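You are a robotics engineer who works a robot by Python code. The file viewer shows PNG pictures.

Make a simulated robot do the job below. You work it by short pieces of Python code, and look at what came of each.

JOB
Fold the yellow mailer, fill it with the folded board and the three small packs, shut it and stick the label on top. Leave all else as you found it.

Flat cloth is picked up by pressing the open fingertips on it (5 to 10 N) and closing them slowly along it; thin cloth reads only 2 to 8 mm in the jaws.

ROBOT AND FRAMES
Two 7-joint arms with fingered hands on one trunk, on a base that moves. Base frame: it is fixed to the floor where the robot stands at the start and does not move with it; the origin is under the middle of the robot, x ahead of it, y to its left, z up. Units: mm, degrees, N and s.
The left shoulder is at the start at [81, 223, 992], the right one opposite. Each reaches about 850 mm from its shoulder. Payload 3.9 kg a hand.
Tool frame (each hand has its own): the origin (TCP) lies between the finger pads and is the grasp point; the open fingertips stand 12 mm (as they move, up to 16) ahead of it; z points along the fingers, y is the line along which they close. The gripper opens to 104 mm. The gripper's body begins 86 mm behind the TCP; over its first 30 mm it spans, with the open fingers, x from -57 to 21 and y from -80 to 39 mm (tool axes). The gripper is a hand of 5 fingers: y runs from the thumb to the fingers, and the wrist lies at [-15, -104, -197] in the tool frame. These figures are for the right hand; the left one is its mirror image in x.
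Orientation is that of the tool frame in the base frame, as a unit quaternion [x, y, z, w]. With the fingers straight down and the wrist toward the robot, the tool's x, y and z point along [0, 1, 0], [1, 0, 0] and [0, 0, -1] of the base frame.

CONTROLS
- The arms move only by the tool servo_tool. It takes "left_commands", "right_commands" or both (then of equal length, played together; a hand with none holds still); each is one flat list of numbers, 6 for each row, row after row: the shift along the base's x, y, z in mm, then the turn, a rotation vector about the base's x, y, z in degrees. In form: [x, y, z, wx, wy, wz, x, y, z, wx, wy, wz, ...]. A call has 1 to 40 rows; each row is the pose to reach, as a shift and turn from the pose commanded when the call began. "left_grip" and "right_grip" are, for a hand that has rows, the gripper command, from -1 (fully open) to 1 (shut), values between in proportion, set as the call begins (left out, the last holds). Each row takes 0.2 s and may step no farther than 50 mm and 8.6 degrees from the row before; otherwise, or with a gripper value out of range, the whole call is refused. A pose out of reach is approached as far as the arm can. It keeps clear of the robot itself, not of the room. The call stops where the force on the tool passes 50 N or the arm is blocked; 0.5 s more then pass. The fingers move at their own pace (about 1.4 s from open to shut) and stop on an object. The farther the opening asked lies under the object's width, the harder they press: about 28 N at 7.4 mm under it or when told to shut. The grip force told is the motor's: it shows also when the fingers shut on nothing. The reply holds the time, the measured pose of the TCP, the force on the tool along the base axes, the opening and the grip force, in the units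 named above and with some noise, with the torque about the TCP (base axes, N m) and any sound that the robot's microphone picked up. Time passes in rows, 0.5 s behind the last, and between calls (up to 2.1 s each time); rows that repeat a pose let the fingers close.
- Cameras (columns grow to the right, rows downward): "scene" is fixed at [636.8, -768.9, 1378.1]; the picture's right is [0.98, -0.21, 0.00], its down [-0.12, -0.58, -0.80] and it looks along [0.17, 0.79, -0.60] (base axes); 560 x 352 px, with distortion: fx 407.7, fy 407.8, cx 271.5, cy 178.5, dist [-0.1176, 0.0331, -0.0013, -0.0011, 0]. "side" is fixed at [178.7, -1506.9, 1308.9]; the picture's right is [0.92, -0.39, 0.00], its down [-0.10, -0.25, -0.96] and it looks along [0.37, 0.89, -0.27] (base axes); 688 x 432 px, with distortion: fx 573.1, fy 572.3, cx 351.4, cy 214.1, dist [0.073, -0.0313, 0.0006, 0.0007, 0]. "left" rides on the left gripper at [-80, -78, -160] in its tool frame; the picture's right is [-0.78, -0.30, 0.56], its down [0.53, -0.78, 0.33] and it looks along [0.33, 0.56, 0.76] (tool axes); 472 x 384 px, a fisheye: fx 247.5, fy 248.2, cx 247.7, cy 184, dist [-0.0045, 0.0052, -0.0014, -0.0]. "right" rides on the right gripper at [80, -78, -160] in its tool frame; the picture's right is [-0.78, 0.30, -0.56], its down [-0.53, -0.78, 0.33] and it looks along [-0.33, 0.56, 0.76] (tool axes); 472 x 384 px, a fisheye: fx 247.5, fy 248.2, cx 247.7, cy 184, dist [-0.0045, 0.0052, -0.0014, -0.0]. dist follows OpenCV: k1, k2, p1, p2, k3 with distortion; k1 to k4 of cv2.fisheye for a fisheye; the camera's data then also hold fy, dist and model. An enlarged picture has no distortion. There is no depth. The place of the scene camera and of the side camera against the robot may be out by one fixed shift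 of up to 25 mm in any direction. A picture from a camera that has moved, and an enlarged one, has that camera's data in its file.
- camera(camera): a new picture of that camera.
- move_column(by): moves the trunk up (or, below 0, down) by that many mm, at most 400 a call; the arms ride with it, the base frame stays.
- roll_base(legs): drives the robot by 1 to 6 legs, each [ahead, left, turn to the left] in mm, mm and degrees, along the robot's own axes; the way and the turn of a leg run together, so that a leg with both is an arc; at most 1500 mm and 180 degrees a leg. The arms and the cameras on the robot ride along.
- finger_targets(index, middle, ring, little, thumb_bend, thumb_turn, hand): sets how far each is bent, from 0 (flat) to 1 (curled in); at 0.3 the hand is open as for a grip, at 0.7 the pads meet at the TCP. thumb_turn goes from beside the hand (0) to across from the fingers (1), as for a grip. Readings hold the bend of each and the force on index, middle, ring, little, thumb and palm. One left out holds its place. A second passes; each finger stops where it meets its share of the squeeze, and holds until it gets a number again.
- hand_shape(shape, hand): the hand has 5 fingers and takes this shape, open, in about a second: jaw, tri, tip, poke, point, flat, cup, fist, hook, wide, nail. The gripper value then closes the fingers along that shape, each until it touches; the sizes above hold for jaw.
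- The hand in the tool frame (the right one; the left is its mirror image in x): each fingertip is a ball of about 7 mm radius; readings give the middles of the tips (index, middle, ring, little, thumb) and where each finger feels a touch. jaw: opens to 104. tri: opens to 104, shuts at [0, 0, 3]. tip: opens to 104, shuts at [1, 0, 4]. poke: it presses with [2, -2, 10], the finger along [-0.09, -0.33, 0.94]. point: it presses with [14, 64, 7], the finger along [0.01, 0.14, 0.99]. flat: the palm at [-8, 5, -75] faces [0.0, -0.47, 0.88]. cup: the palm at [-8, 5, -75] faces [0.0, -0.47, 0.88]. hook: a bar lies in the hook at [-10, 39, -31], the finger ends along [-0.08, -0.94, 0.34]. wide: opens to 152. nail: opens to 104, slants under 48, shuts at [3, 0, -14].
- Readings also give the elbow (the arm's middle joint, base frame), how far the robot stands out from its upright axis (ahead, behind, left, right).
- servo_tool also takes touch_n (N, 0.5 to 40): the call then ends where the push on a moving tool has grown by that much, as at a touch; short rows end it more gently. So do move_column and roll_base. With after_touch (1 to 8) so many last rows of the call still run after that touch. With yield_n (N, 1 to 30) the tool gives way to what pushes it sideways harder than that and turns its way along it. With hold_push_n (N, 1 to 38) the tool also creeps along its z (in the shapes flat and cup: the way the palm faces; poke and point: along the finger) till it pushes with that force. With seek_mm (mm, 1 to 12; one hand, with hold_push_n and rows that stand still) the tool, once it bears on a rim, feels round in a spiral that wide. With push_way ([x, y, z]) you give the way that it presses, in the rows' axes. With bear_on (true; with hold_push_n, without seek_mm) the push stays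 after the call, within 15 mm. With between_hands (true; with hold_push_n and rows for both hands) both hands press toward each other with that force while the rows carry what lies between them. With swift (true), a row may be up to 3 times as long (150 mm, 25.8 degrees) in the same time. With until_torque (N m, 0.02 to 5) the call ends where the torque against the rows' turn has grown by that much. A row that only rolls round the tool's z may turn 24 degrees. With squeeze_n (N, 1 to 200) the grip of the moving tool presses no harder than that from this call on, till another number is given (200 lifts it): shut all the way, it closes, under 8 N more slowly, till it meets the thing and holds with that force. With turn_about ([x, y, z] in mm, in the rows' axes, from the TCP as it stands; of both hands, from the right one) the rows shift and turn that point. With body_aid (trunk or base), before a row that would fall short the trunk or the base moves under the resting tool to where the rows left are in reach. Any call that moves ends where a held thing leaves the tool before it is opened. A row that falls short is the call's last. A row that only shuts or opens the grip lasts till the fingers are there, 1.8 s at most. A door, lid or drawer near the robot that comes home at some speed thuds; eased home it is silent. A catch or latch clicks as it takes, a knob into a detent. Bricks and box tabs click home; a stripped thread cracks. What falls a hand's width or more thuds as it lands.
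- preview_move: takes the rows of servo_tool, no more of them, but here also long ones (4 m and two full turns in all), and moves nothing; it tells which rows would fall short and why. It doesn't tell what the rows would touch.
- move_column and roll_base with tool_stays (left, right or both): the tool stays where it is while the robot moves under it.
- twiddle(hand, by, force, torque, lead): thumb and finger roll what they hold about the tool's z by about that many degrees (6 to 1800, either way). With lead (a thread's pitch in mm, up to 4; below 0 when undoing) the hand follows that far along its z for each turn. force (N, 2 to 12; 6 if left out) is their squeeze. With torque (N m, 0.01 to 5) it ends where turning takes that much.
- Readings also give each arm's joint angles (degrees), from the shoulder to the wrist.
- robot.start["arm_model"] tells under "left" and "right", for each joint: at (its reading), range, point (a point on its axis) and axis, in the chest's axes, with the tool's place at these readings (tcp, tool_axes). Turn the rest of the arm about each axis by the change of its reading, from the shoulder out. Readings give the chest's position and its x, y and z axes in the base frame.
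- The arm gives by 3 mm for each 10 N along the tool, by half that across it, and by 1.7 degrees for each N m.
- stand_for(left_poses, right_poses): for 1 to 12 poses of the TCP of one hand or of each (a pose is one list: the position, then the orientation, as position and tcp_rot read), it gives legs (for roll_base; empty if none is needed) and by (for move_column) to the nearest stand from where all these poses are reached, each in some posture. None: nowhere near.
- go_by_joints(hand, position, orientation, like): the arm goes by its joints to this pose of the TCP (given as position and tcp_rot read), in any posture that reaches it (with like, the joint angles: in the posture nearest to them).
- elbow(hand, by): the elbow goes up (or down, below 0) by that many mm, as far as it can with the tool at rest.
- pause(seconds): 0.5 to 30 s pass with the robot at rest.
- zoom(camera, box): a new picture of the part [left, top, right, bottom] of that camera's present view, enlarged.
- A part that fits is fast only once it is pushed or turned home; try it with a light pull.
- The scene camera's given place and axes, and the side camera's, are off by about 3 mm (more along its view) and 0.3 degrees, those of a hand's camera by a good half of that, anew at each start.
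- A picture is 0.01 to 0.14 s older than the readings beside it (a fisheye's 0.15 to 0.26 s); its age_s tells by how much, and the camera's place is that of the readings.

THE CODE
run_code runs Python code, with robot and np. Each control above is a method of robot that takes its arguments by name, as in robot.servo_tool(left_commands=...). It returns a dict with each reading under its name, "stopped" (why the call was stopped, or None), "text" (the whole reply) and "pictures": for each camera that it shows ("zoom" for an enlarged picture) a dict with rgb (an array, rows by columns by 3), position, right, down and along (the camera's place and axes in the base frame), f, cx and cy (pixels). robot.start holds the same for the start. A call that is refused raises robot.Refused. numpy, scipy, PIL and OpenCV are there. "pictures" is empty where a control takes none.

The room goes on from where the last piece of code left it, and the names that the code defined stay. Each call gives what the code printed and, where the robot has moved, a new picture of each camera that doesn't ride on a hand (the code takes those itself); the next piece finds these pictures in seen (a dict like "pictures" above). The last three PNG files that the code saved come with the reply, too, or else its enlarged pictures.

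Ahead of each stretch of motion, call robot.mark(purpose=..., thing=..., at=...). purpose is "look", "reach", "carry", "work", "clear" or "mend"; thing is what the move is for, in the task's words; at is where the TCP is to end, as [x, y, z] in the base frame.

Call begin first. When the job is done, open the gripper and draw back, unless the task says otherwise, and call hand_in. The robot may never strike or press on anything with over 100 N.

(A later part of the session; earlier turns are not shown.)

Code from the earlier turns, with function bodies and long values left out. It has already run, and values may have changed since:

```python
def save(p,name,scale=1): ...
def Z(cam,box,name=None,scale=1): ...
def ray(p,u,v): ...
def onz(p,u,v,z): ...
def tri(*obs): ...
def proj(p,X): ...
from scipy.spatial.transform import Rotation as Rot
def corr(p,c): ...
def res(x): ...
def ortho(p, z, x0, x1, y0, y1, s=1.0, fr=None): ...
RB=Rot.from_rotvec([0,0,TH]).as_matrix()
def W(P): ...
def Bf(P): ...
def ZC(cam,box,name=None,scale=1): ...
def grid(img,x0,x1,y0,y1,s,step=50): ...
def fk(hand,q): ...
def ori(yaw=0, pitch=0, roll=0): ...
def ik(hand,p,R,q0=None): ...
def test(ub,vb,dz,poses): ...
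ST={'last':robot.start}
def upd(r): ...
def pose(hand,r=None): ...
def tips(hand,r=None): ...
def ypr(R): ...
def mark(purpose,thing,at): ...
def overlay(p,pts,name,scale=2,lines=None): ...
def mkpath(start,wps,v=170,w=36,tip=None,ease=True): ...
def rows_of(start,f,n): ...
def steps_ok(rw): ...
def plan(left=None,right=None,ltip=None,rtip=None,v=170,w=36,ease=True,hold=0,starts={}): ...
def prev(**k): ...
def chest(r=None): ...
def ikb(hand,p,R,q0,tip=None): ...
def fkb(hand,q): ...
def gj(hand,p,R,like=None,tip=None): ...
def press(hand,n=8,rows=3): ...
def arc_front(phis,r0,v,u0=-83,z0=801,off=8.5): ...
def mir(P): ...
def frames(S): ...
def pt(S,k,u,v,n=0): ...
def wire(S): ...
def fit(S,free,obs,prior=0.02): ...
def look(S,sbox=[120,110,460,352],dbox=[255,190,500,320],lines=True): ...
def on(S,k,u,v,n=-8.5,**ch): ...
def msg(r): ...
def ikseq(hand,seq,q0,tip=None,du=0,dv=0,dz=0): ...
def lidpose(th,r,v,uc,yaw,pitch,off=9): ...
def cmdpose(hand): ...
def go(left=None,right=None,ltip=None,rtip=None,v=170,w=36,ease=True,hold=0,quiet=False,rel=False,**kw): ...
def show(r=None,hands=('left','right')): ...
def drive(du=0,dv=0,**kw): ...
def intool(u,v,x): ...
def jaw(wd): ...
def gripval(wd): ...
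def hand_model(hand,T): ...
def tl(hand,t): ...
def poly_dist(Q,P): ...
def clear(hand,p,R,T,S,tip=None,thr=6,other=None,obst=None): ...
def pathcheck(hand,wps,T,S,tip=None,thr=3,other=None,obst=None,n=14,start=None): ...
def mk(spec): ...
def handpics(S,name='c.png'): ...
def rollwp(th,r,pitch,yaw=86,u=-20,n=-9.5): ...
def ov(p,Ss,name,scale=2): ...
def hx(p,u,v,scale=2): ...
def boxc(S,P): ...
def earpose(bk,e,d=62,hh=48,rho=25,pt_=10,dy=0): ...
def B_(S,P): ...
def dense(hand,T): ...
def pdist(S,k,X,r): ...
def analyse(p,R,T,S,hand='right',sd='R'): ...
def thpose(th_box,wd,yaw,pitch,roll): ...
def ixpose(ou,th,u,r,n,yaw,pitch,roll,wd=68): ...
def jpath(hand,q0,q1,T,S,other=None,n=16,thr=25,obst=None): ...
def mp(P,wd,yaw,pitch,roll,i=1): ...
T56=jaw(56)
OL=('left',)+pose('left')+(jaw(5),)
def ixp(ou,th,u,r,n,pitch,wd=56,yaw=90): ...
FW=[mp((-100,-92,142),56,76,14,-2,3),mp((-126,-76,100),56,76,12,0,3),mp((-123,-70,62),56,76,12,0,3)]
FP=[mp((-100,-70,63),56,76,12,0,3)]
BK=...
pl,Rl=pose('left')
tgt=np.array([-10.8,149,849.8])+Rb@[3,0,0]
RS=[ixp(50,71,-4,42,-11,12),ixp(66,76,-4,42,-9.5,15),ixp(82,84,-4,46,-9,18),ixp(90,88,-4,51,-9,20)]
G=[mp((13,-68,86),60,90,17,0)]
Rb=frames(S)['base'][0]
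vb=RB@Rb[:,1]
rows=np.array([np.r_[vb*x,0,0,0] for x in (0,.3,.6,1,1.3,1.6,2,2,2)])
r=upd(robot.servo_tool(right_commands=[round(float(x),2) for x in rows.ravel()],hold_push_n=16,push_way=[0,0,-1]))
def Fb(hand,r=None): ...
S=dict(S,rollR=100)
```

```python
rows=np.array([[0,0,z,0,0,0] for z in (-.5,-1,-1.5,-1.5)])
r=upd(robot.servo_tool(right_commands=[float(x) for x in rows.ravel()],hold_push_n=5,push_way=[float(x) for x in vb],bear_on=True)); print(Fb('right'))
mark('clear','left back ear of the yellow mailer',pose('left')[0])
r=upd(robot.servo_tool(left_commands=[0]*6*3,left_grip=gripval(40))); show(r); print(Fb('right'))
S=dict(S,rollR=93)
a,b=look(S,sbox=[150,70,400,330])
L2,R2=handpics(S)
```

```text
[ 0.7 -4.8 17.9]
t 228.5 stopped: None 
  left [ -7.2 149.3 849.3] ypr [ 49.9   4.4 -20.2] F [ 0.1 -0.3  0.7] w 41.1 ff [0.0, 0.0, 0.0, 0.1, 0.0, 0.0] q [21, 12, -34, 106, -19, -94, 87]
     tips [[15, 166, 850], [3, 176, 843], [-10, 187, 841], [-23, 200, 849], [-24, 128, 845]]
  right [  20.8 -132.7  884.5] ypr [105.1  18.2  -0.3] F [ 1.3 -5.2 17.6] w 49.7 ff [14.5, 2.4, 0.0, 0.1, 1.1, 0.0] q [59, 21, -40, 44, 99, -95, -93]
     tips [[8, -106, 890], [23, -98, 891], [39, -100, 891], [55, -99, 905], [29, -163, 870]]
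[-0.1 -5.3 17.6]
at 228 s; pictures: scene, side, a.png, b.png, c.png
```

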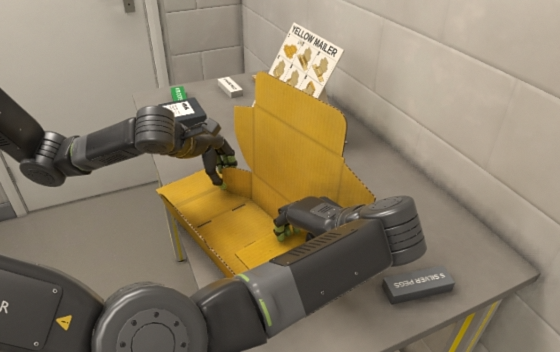

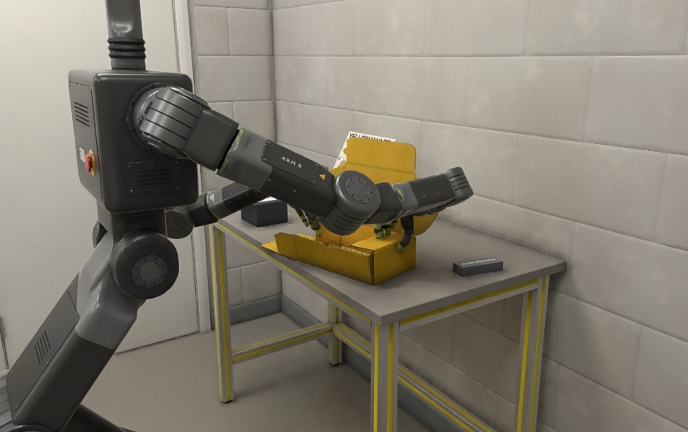

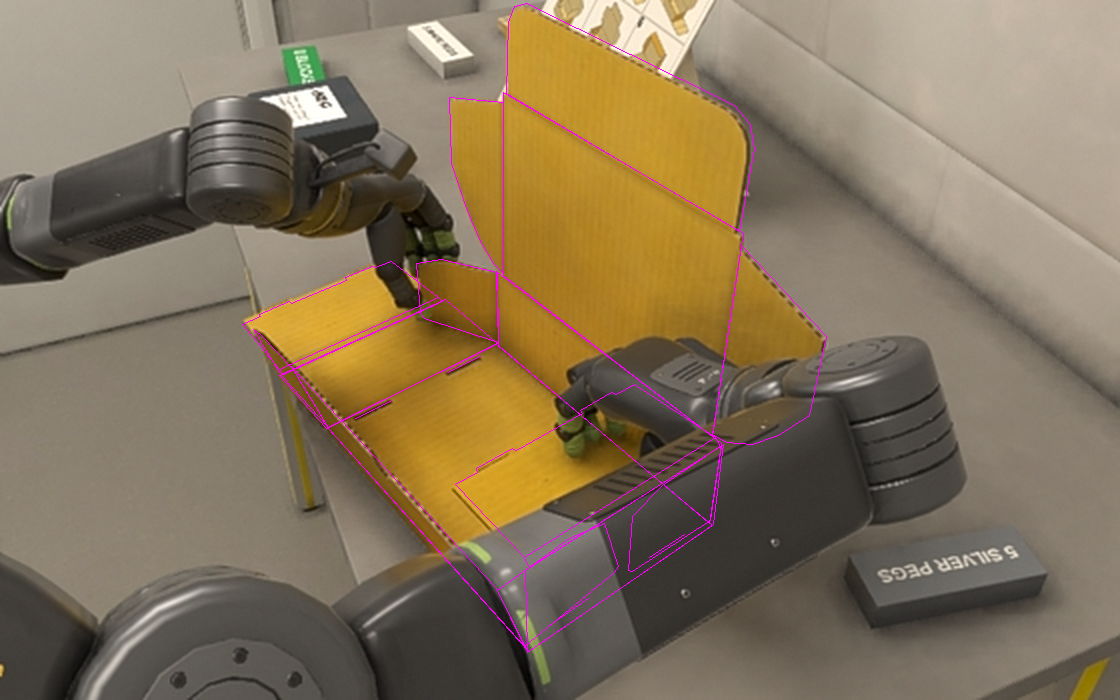

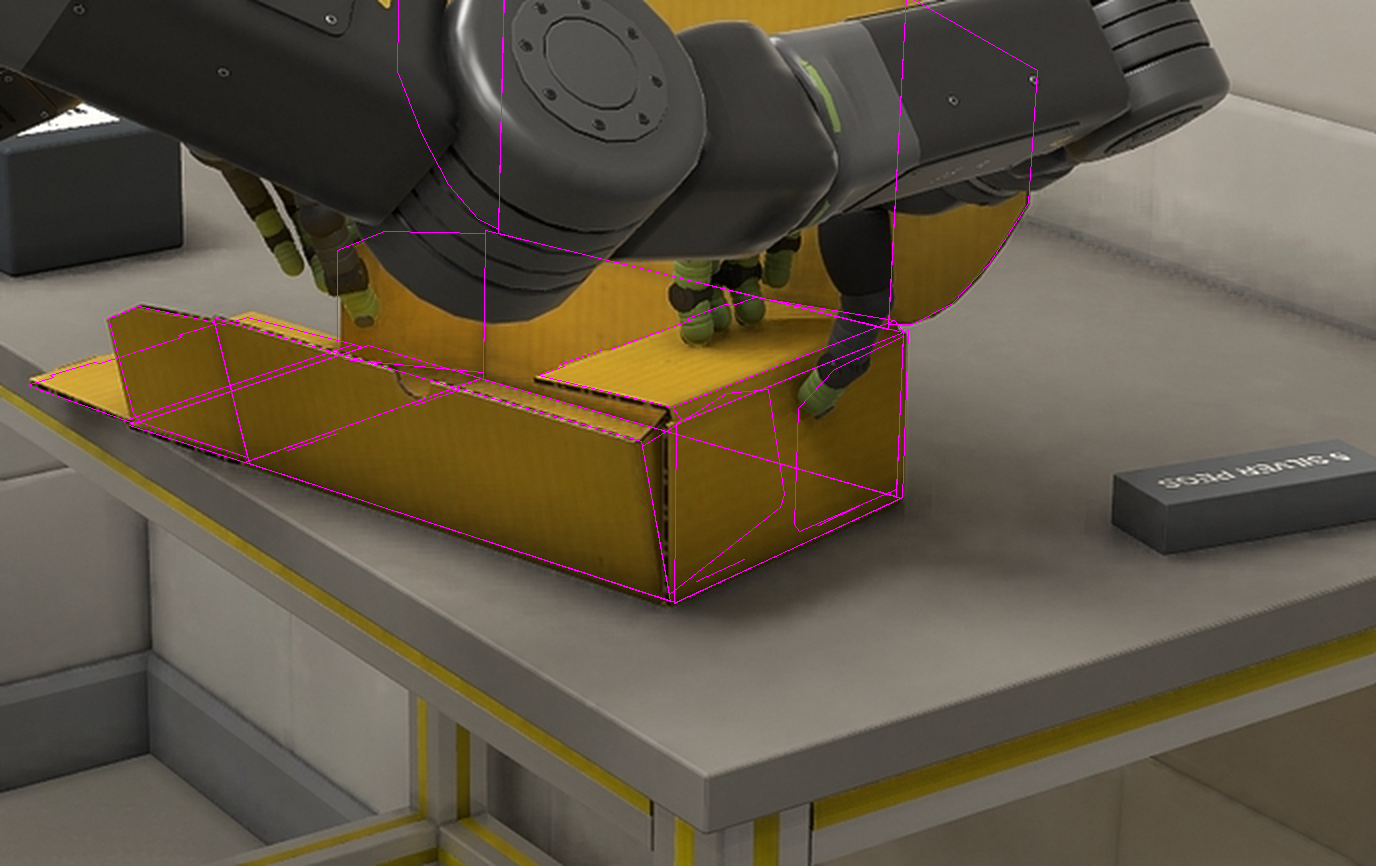

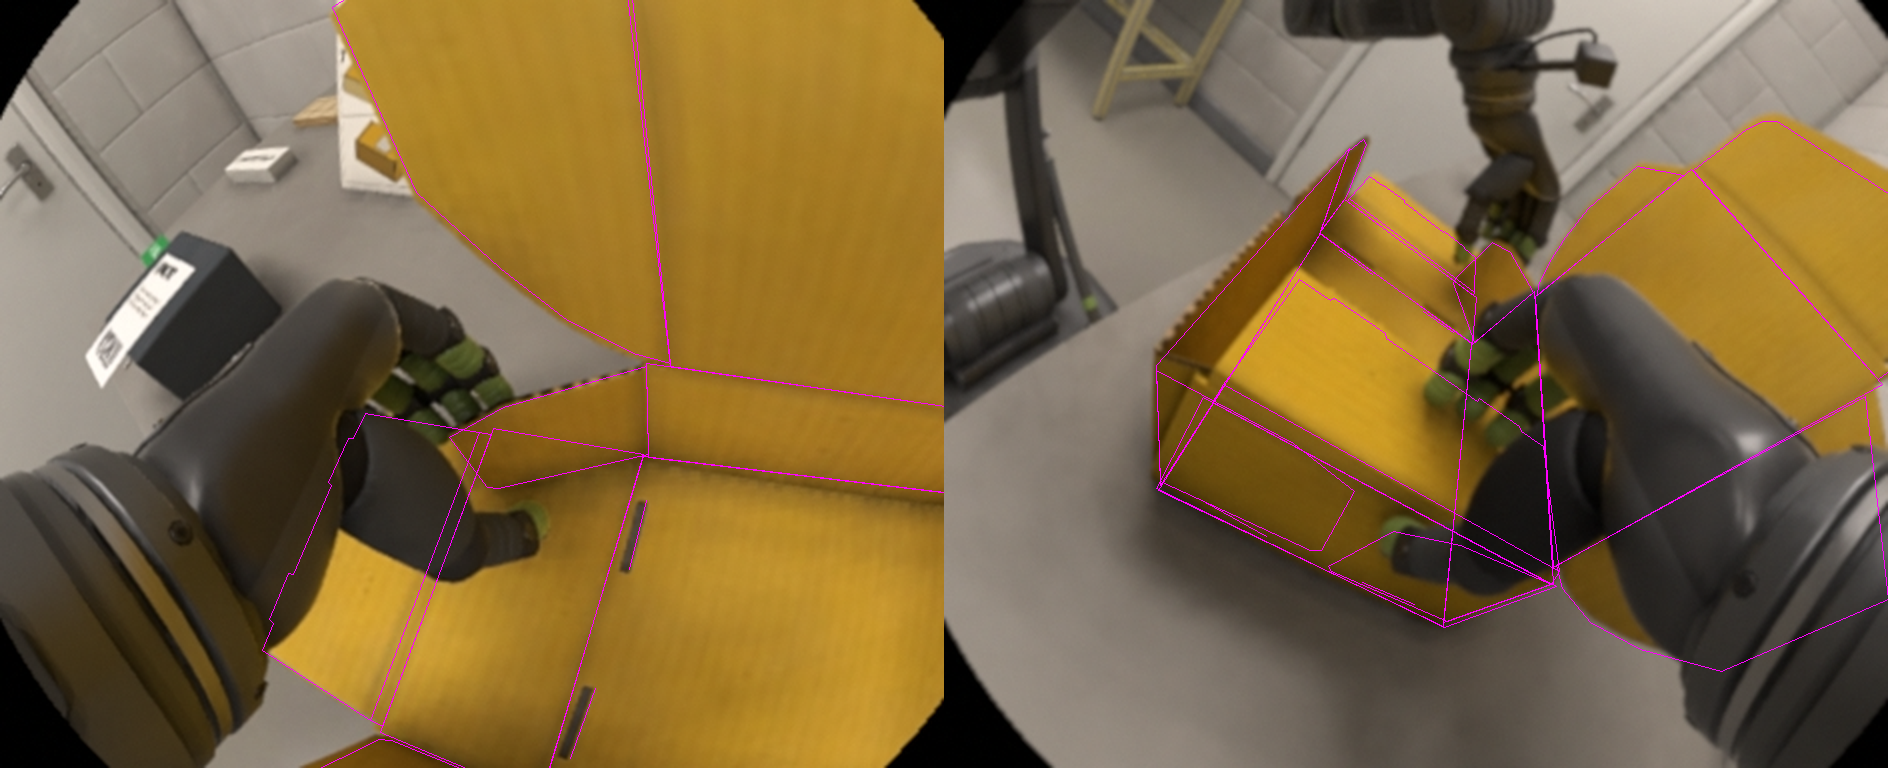

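```python
S=dict(S,ebL=24,front=74.5,v=S['v']+1)
T88=jaw(88); LM=tl('left',T88[1]); OR=('right',)+pose('right')+(jaw(52),)
def lp(P,yaw,pitch,roll=0): return (B_(S,P),ori(yaw+S['yaw'],pitch,roll))
p0,R0_=pose('left'); print(boxc(S,p0).round())
LA=[(p0-R0_[:,2]*48+[0,0,3],R0_)]
LB=[lp((-35,135,118),8,0,-8),lp((-80,72,108),-8,-3),lp((-81,66,70),-10,-3),lp((-81,66,21),-10,-3)]
pathcheck('left',LA,jaw(41),S,other=OR,thr=4)
pathcheck('left',LB,T88,S,other=OR,thr=5,start=LA[0],n=20)
p,R=LB[-1]; print(boxc(S,p+tl('left',T88)@R.T).round())
piv=p+R@LM; piv[2]=801+8.3
for pc in (-3,-10,-14,-17,-20):
    R2_=ori(-10+S['yaw'],pc); print(pc,analyse(piv-R2_@LM,R2_,T88,S,'left','L').split('front')[1],clear('left',piv,R2_,T88,dict(S,front=87),LM,other=OR))
prev(left=LA+LB)
```

```text
[ 52. 174.  48.]
left path: clear
left path: ['20/20: front/thumb1 1']
[[ -32.   51.   15.]
 [ -29.   68.   14.]
 [ -25.   84.   18.]
 [ -24.   99.   36.]
 [-132.   75.   22.]]
-3  76.0 outer None base/middle2 -1, table/middle2 2
-10  78.5 outer None base/middle2 -1, table/middle2 2
-14  80.0 outer None base/middle2 -1, table/middle2 2
-17  80.5 outer None base/middle2 -1, table/middle2 2
-20  81.0 outer None base/middle2 -1, front/thumb1 5, table/middle2 2
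13 rows: every row is in reach
left fingertips at the last pose, as now bent (base frame): [[664.0, -205.0, 817.0], [659.0, -188.0, 817.0], [654.0, -172.0, 821.0], [654.0, -157.0, 833.0], [609.0, -215.0, 821.0]]
at 228 s; pictures: scene, side
```

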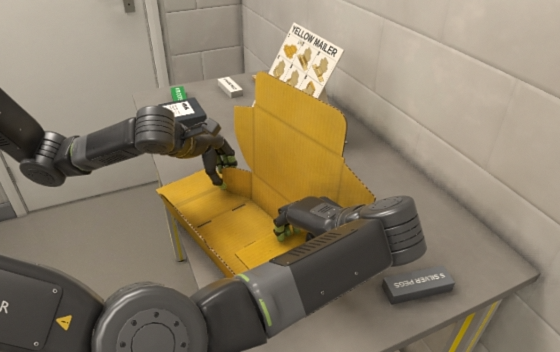

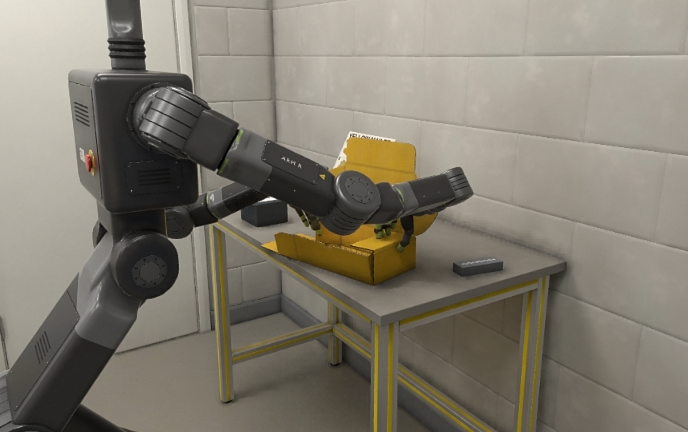

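```python
T96=jaw(96)
LB=[lp((-35,135,120),8,-2,-8),lp((-86,72,116),-8,-11),lp((-89,66,75),-11,-13),lp((-89,66,30),-11,-13)]
pathcheck('left',LB,T96,S,other=OR,thr=4,start=LA[0],n=20)
p,R=LB[-1]; print(boxc(S,p+tl('left',T96)@R.T).round())
mark('reach','base of the yellow mailer: hold it down',LB[-1][0])
r=go(left=LA,v=120)
r=go(left=LB,v=150,left_grip=gripval(96))
mark('work','base of the yellow mailer: hold it down',LB[-1][0]-[0,0,4])
r=upd(robot.servo_tool(left_commands=[0]*6*4,hold_push_n=24,push_way=[0,0,-1],bear_on=True)); show(r); print(Fb('right'),Fb('left'))
a,b=look(S,sbox=[150,70,400,330])
L2,R2=handpics(S)
```

```text
left path: clear
[[ -38.   50.   15.]
 [ -35.   67.   14.]
 [ -30.   83.   17.]
 [ -26.   97.   36.]
 [-143.   77.   41.]]
t 229.6 stopped: None 
  left [-23.3 159.5 897. ] ypr [ 49.9   4.2 -20.1] F [-0.6 -0.3 -0.1] w 41.1 ff [0.1, 0.0, 0.0, 0.0, 0.1, 0.0] q [23, 13, -32, 114, -17, -102, 83]
     tips [[-1, 176, 897], [-13, 186, 891], [-26, 198, 888], [-39, 211, 897], [-40, 138, 893]]
t 232.6 stopped: None 
  left [-113.9    7.4  831. ] ypr [  4.7 -13.2   0.1] F [-0.6  0.4 -0.1] w 95.6 ff [0.1, 0.0, 0.0, 0.0, 0.0, 0.0] q [42, 14, -65, 105, 21, -101, 72]
     tips [[-61, 5, 814], [-63, 22, 814], [-62, 40, 818], [-60, 55, 836], [-169, 3, 841]]
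t 233.9 stopped: None 
  left [-110.2    6.8  824.1] ypr [  4.9 -10.6  -0. ] F [-0.6  0.6 12.6] w 94.3 ff [0.1, 20.2, 0.1, 0.0, 0.0, 0.1] q [42, 14, -66, 104, 18, -99, 72]
     tips [[-57, 5, 810], [-61, 22, 812], [-58, 40, 813], [-57, 54, 832], [-166, 2, 832]]
  right [  20.4 -132.6  884.3] ypr [105.   17.9  -0.5] F [ 3.  -4.6 16.2] w 49.6 ff [14.0, 1.6, 0.0, 0.0, 1.2, 0.1] q [59, 21, -40, 44, 99, -94, -93]
     tips [[7, -105, 890], [22, -98, 891], [39, -100, 891], [54, -99, 904], [28, -163, 870]]
[ 1.6 -5.2 16.2] [-0.4  0.8 12.6]
at 234 s; pictures: scene, side, a.png, b.png, c.png
```

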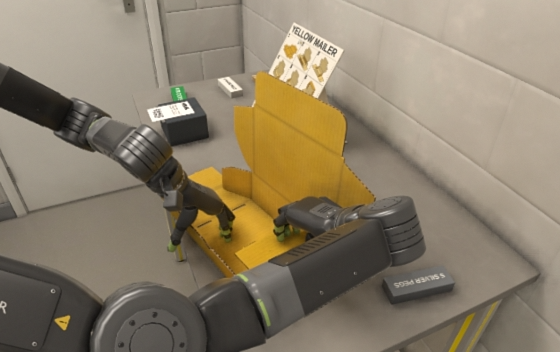

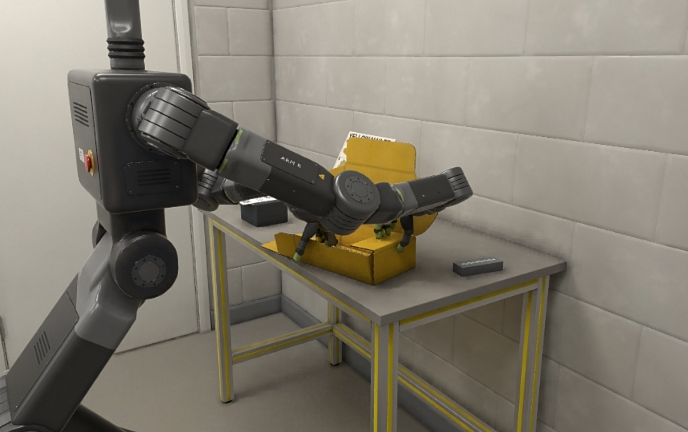

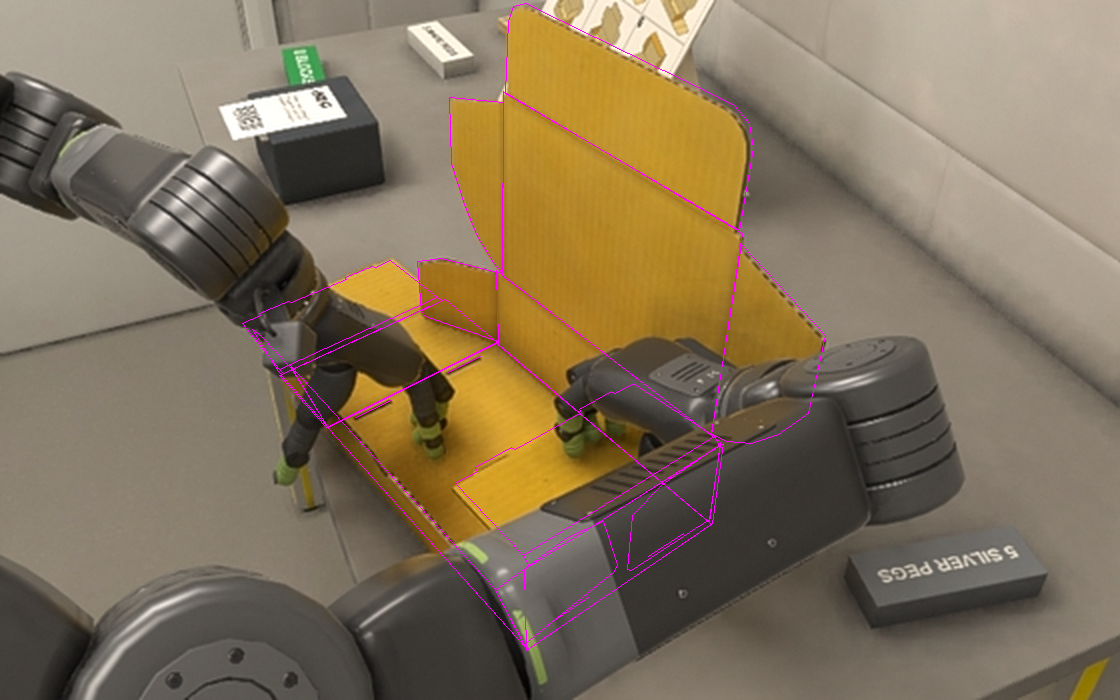

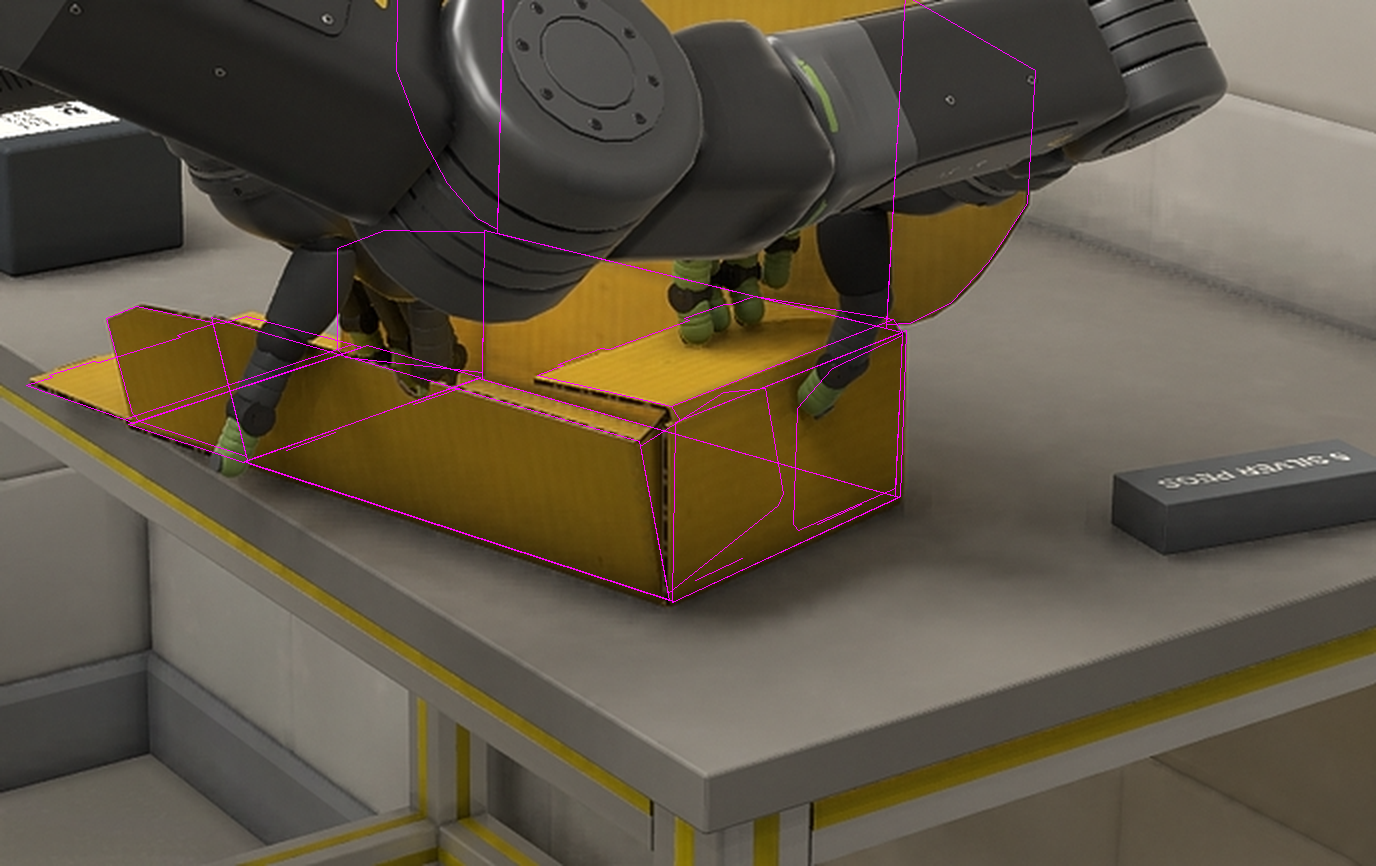

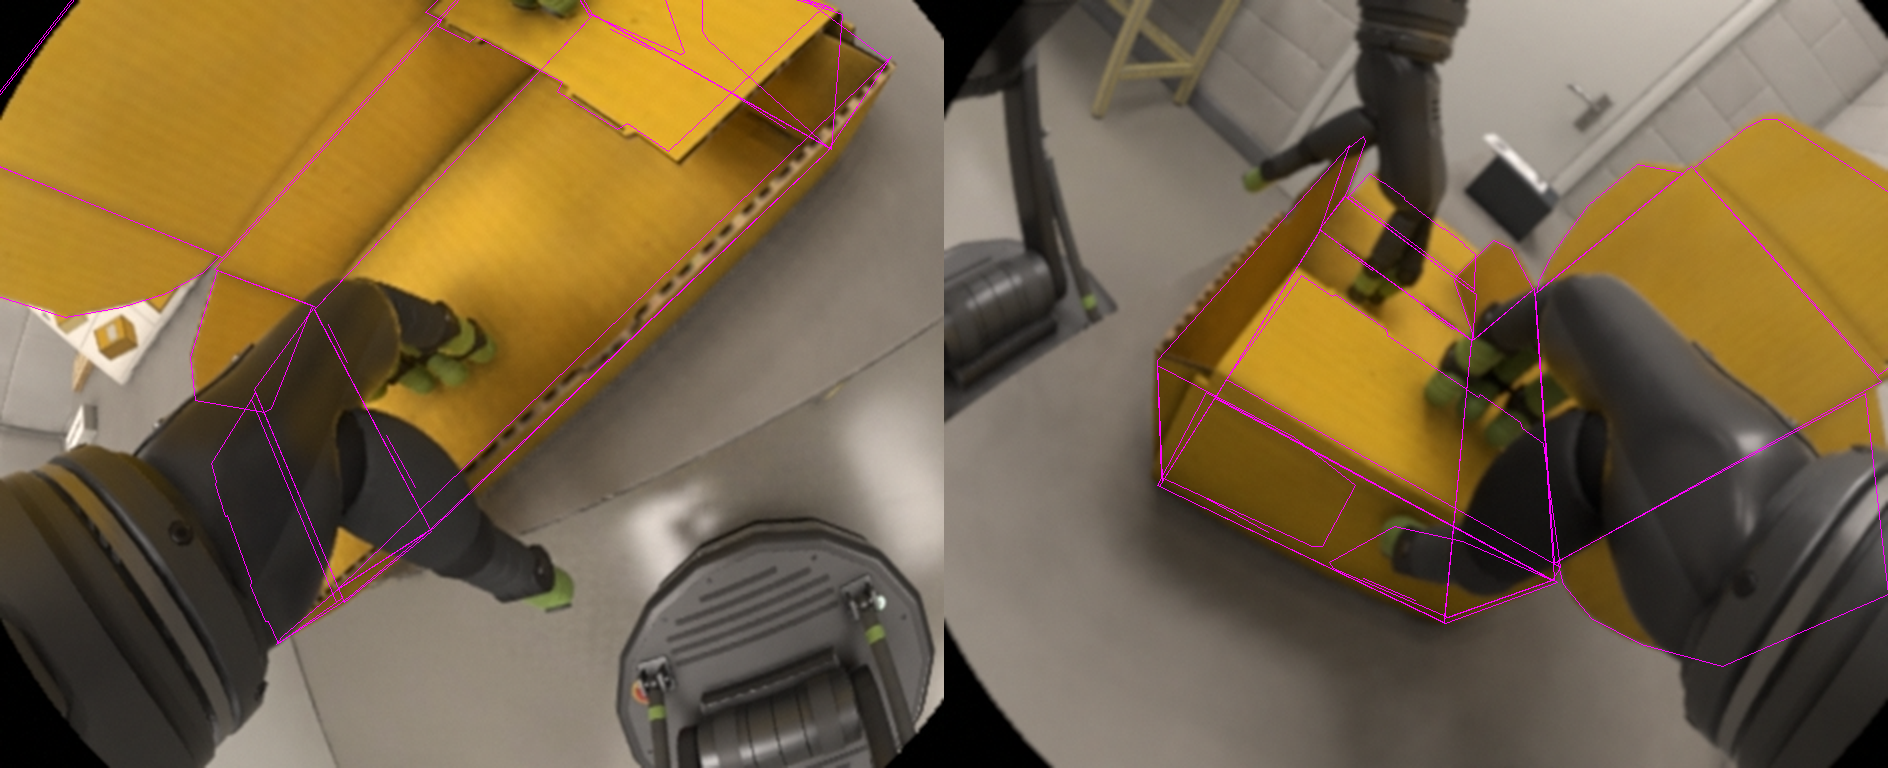

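```python
T52=jaw(52); p0,R0_=pose('right'); ft=p0+R0_@T52[1]
Rb=frames(S)['base'][0]
R1=Rot.from_rotvec(Rb[:,0]*np.radians(5)).as_matrix()@R0_; print(ypr(R1))
mark('work','right side wall of the yellow mailer: hold it in',p0+[0,0,3])
r=go(right=[(ft+[0,0,8.5]+Rb[:,1]*2,R1)],rtip=T52[1],v=3.5,ease=False,rel=True,hold=2,hold_push_n=7,push_way=[float(x) for x in vb],bear_on=True)
print(Fb('right'),Fb('left'),boxc(S,tips('right')).round(),boxc(S,tips('left')).round())
a,b=look(S,sbox=[150,70,400,330])
L2,R2=handpics(S)
```

```text
[105.   22.9  -0.4]
t 237.3 stopped: None 
  right [  16.4 -130.   882.8] ypr [105.3  21.3  -0.2] F [ 2.5 -5.9  3.8] w 51.6 ff [0.4, 0.2, 0.0, 0.0, 5.9, 0.0] q [58, 20, -39, 41, 100, -96, -95]
     tips [[3, -103, 890], [18, -96, 890], [35, -98, 891], [51, -97, 904], [27, -162, 867]]
[ 0.8 -6.3  3.8] [-8.6  5.5 24.4] [[  -6.  -72.   89.]
 [  11.  -69.   89.]
 [  27.  -75.   90.]
 [  42.  -79.  103.]
 [   1. -135.   66.]] [[ -38.   49.    9.]
 [ -36.   66.   10.]
 [ -29.   83.   13.]
 [ -25.   96.   32.]
 [-143.   74.   31.]]
at 237 s; pictures: scene, side, a.png, b.png, c.png
```

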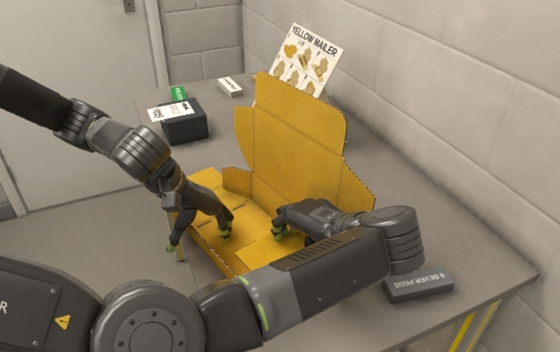

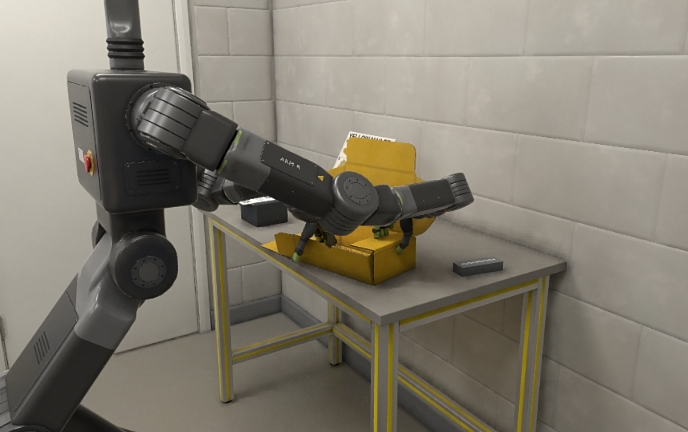

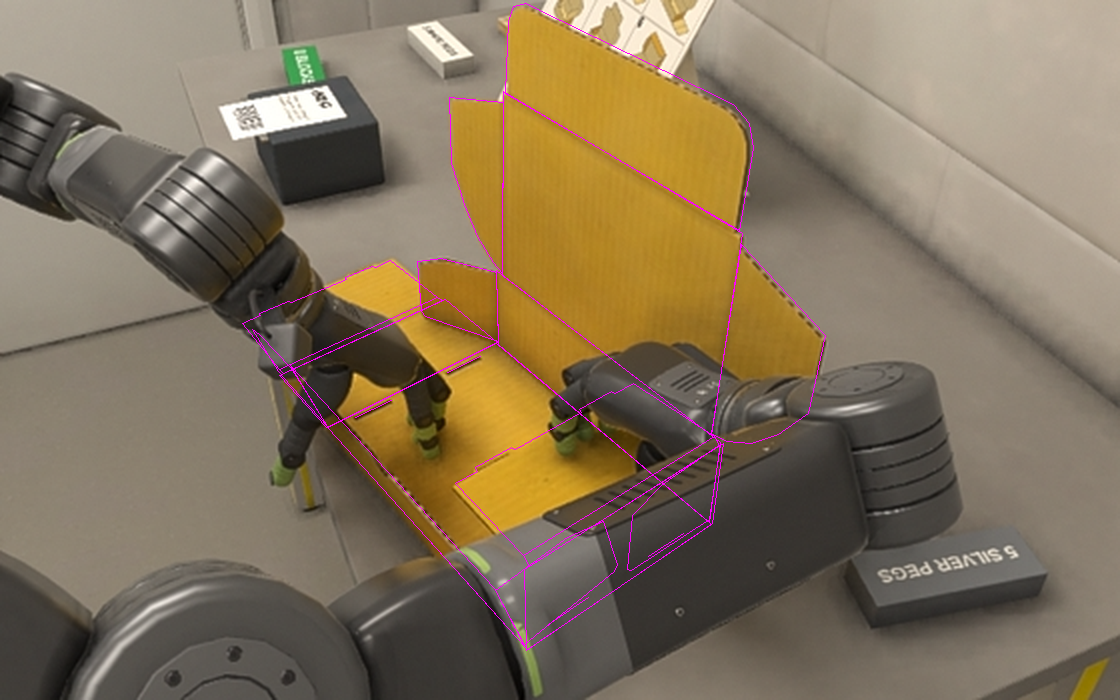

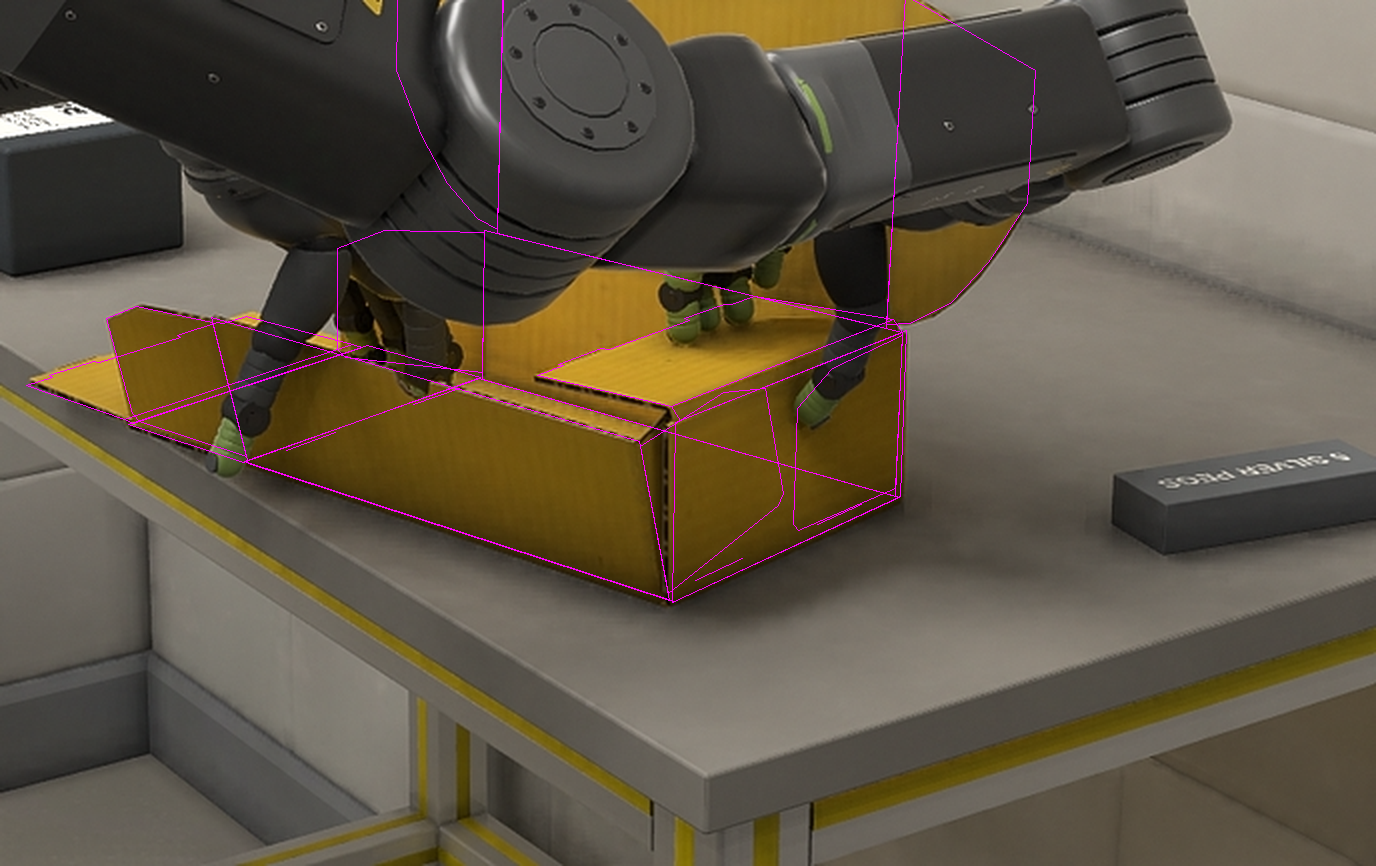

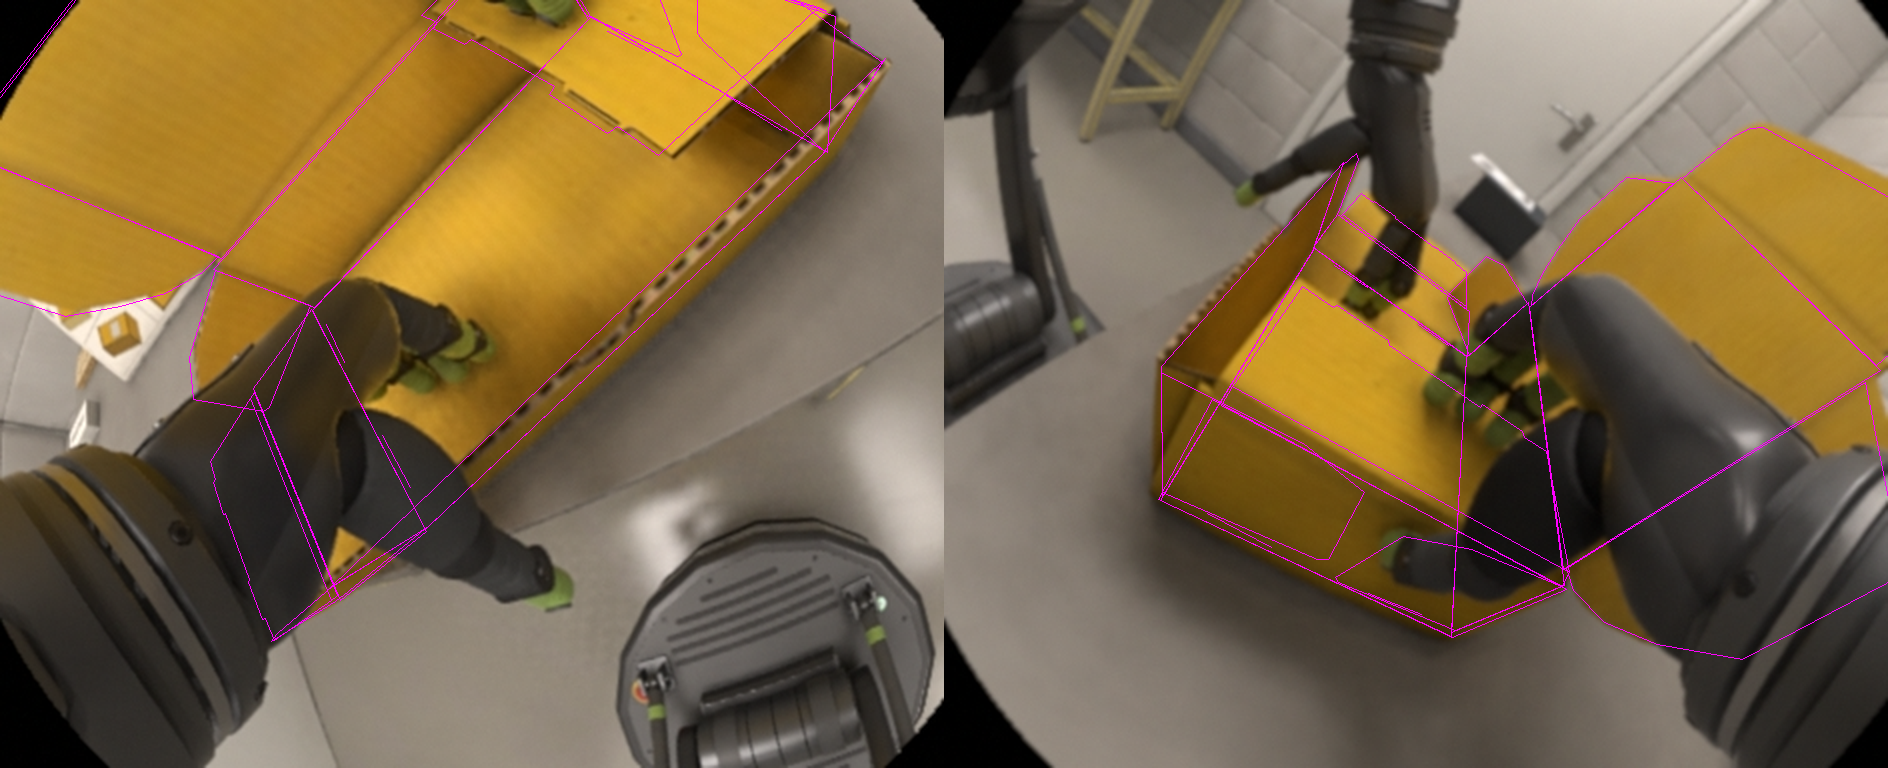

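```python
mark('work','front wall of the yellow mailer: hold it upright',pose('left')[0])
r=upd(robot.finger_targets(thumb_bend=0.70,hand='left')); print(r['left_bend'],r['left_finger forces'],Fb('left'),Fb('right'))
ub=RB@Rb[:,0]
r=upd(robot.servo_tool(left_commands=[round(float(x),2) for x in np.r_[-0.5*ub,0,0,0,-1*ub,0,0,0]],hold_push_n=24,push_way=[0,0,-1],bear_on=True)); show(r)
print(Fb('right'),Fb('left'),boxc(S,tips('left')).round())
S=dict(S,front=87)
a,b=look(S,sbox=[150,70,400,330])
L=ZC('left',[300,0,460,110]); ov(L,S,'c.png')
```

```text
[0.33, 0.34, 0.33, 0.33, 0.76, 1.0] [0.1, 23.4, 0.1, 0.1, 2.4, 0.0] [-8.3  5.1 23.4] [ 0.7 -5.9  4. ]
t 239.5 stopped: stopped in row 2 (left hand): the held thing left the tool; the commanded pose is now the measured one 
  left [-109.3    4.8  824.4] ypr [ 5.2 -9.8  0.2] F [-2.   0.7  3.9] w 47.8 ff [0.0, 4.2, 0.0, 0.0, 0.9, 0.0] q [42, 14, -66, 105, 17, -100, 73]
     tips [[-56, 3, 811], [-52, 21, 812], [-57, 38, 814], [-56, 52, 833], [-117, 3, 823]]
  right [  17.1 -126.   880.4] ypr [105.4  21.7   0.1] F [ 1.1 -2.4  2.3] w 50.2 ff [0.4, 0.2, 0.0, 0.0, 2.6, 0.1] q [58, 20, -39, 42, 100, -96, -95]
     tips [[4, -99, 888], [19, -92, 888], [36, -93, 889], [51, -93, 902], [26, -157, 864]]
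[ 0.4 -2.6  2.3] [-1.7  1.2  3.9] [[-34.  47.  10.]
 [-25.  63.  11.]
 [-26.  81.  13.]
 [-21.  94.  32.]
 [-93.  63.  22.]]
at 240 s; pictures: scene, side, a.png, b.png, c.png
```

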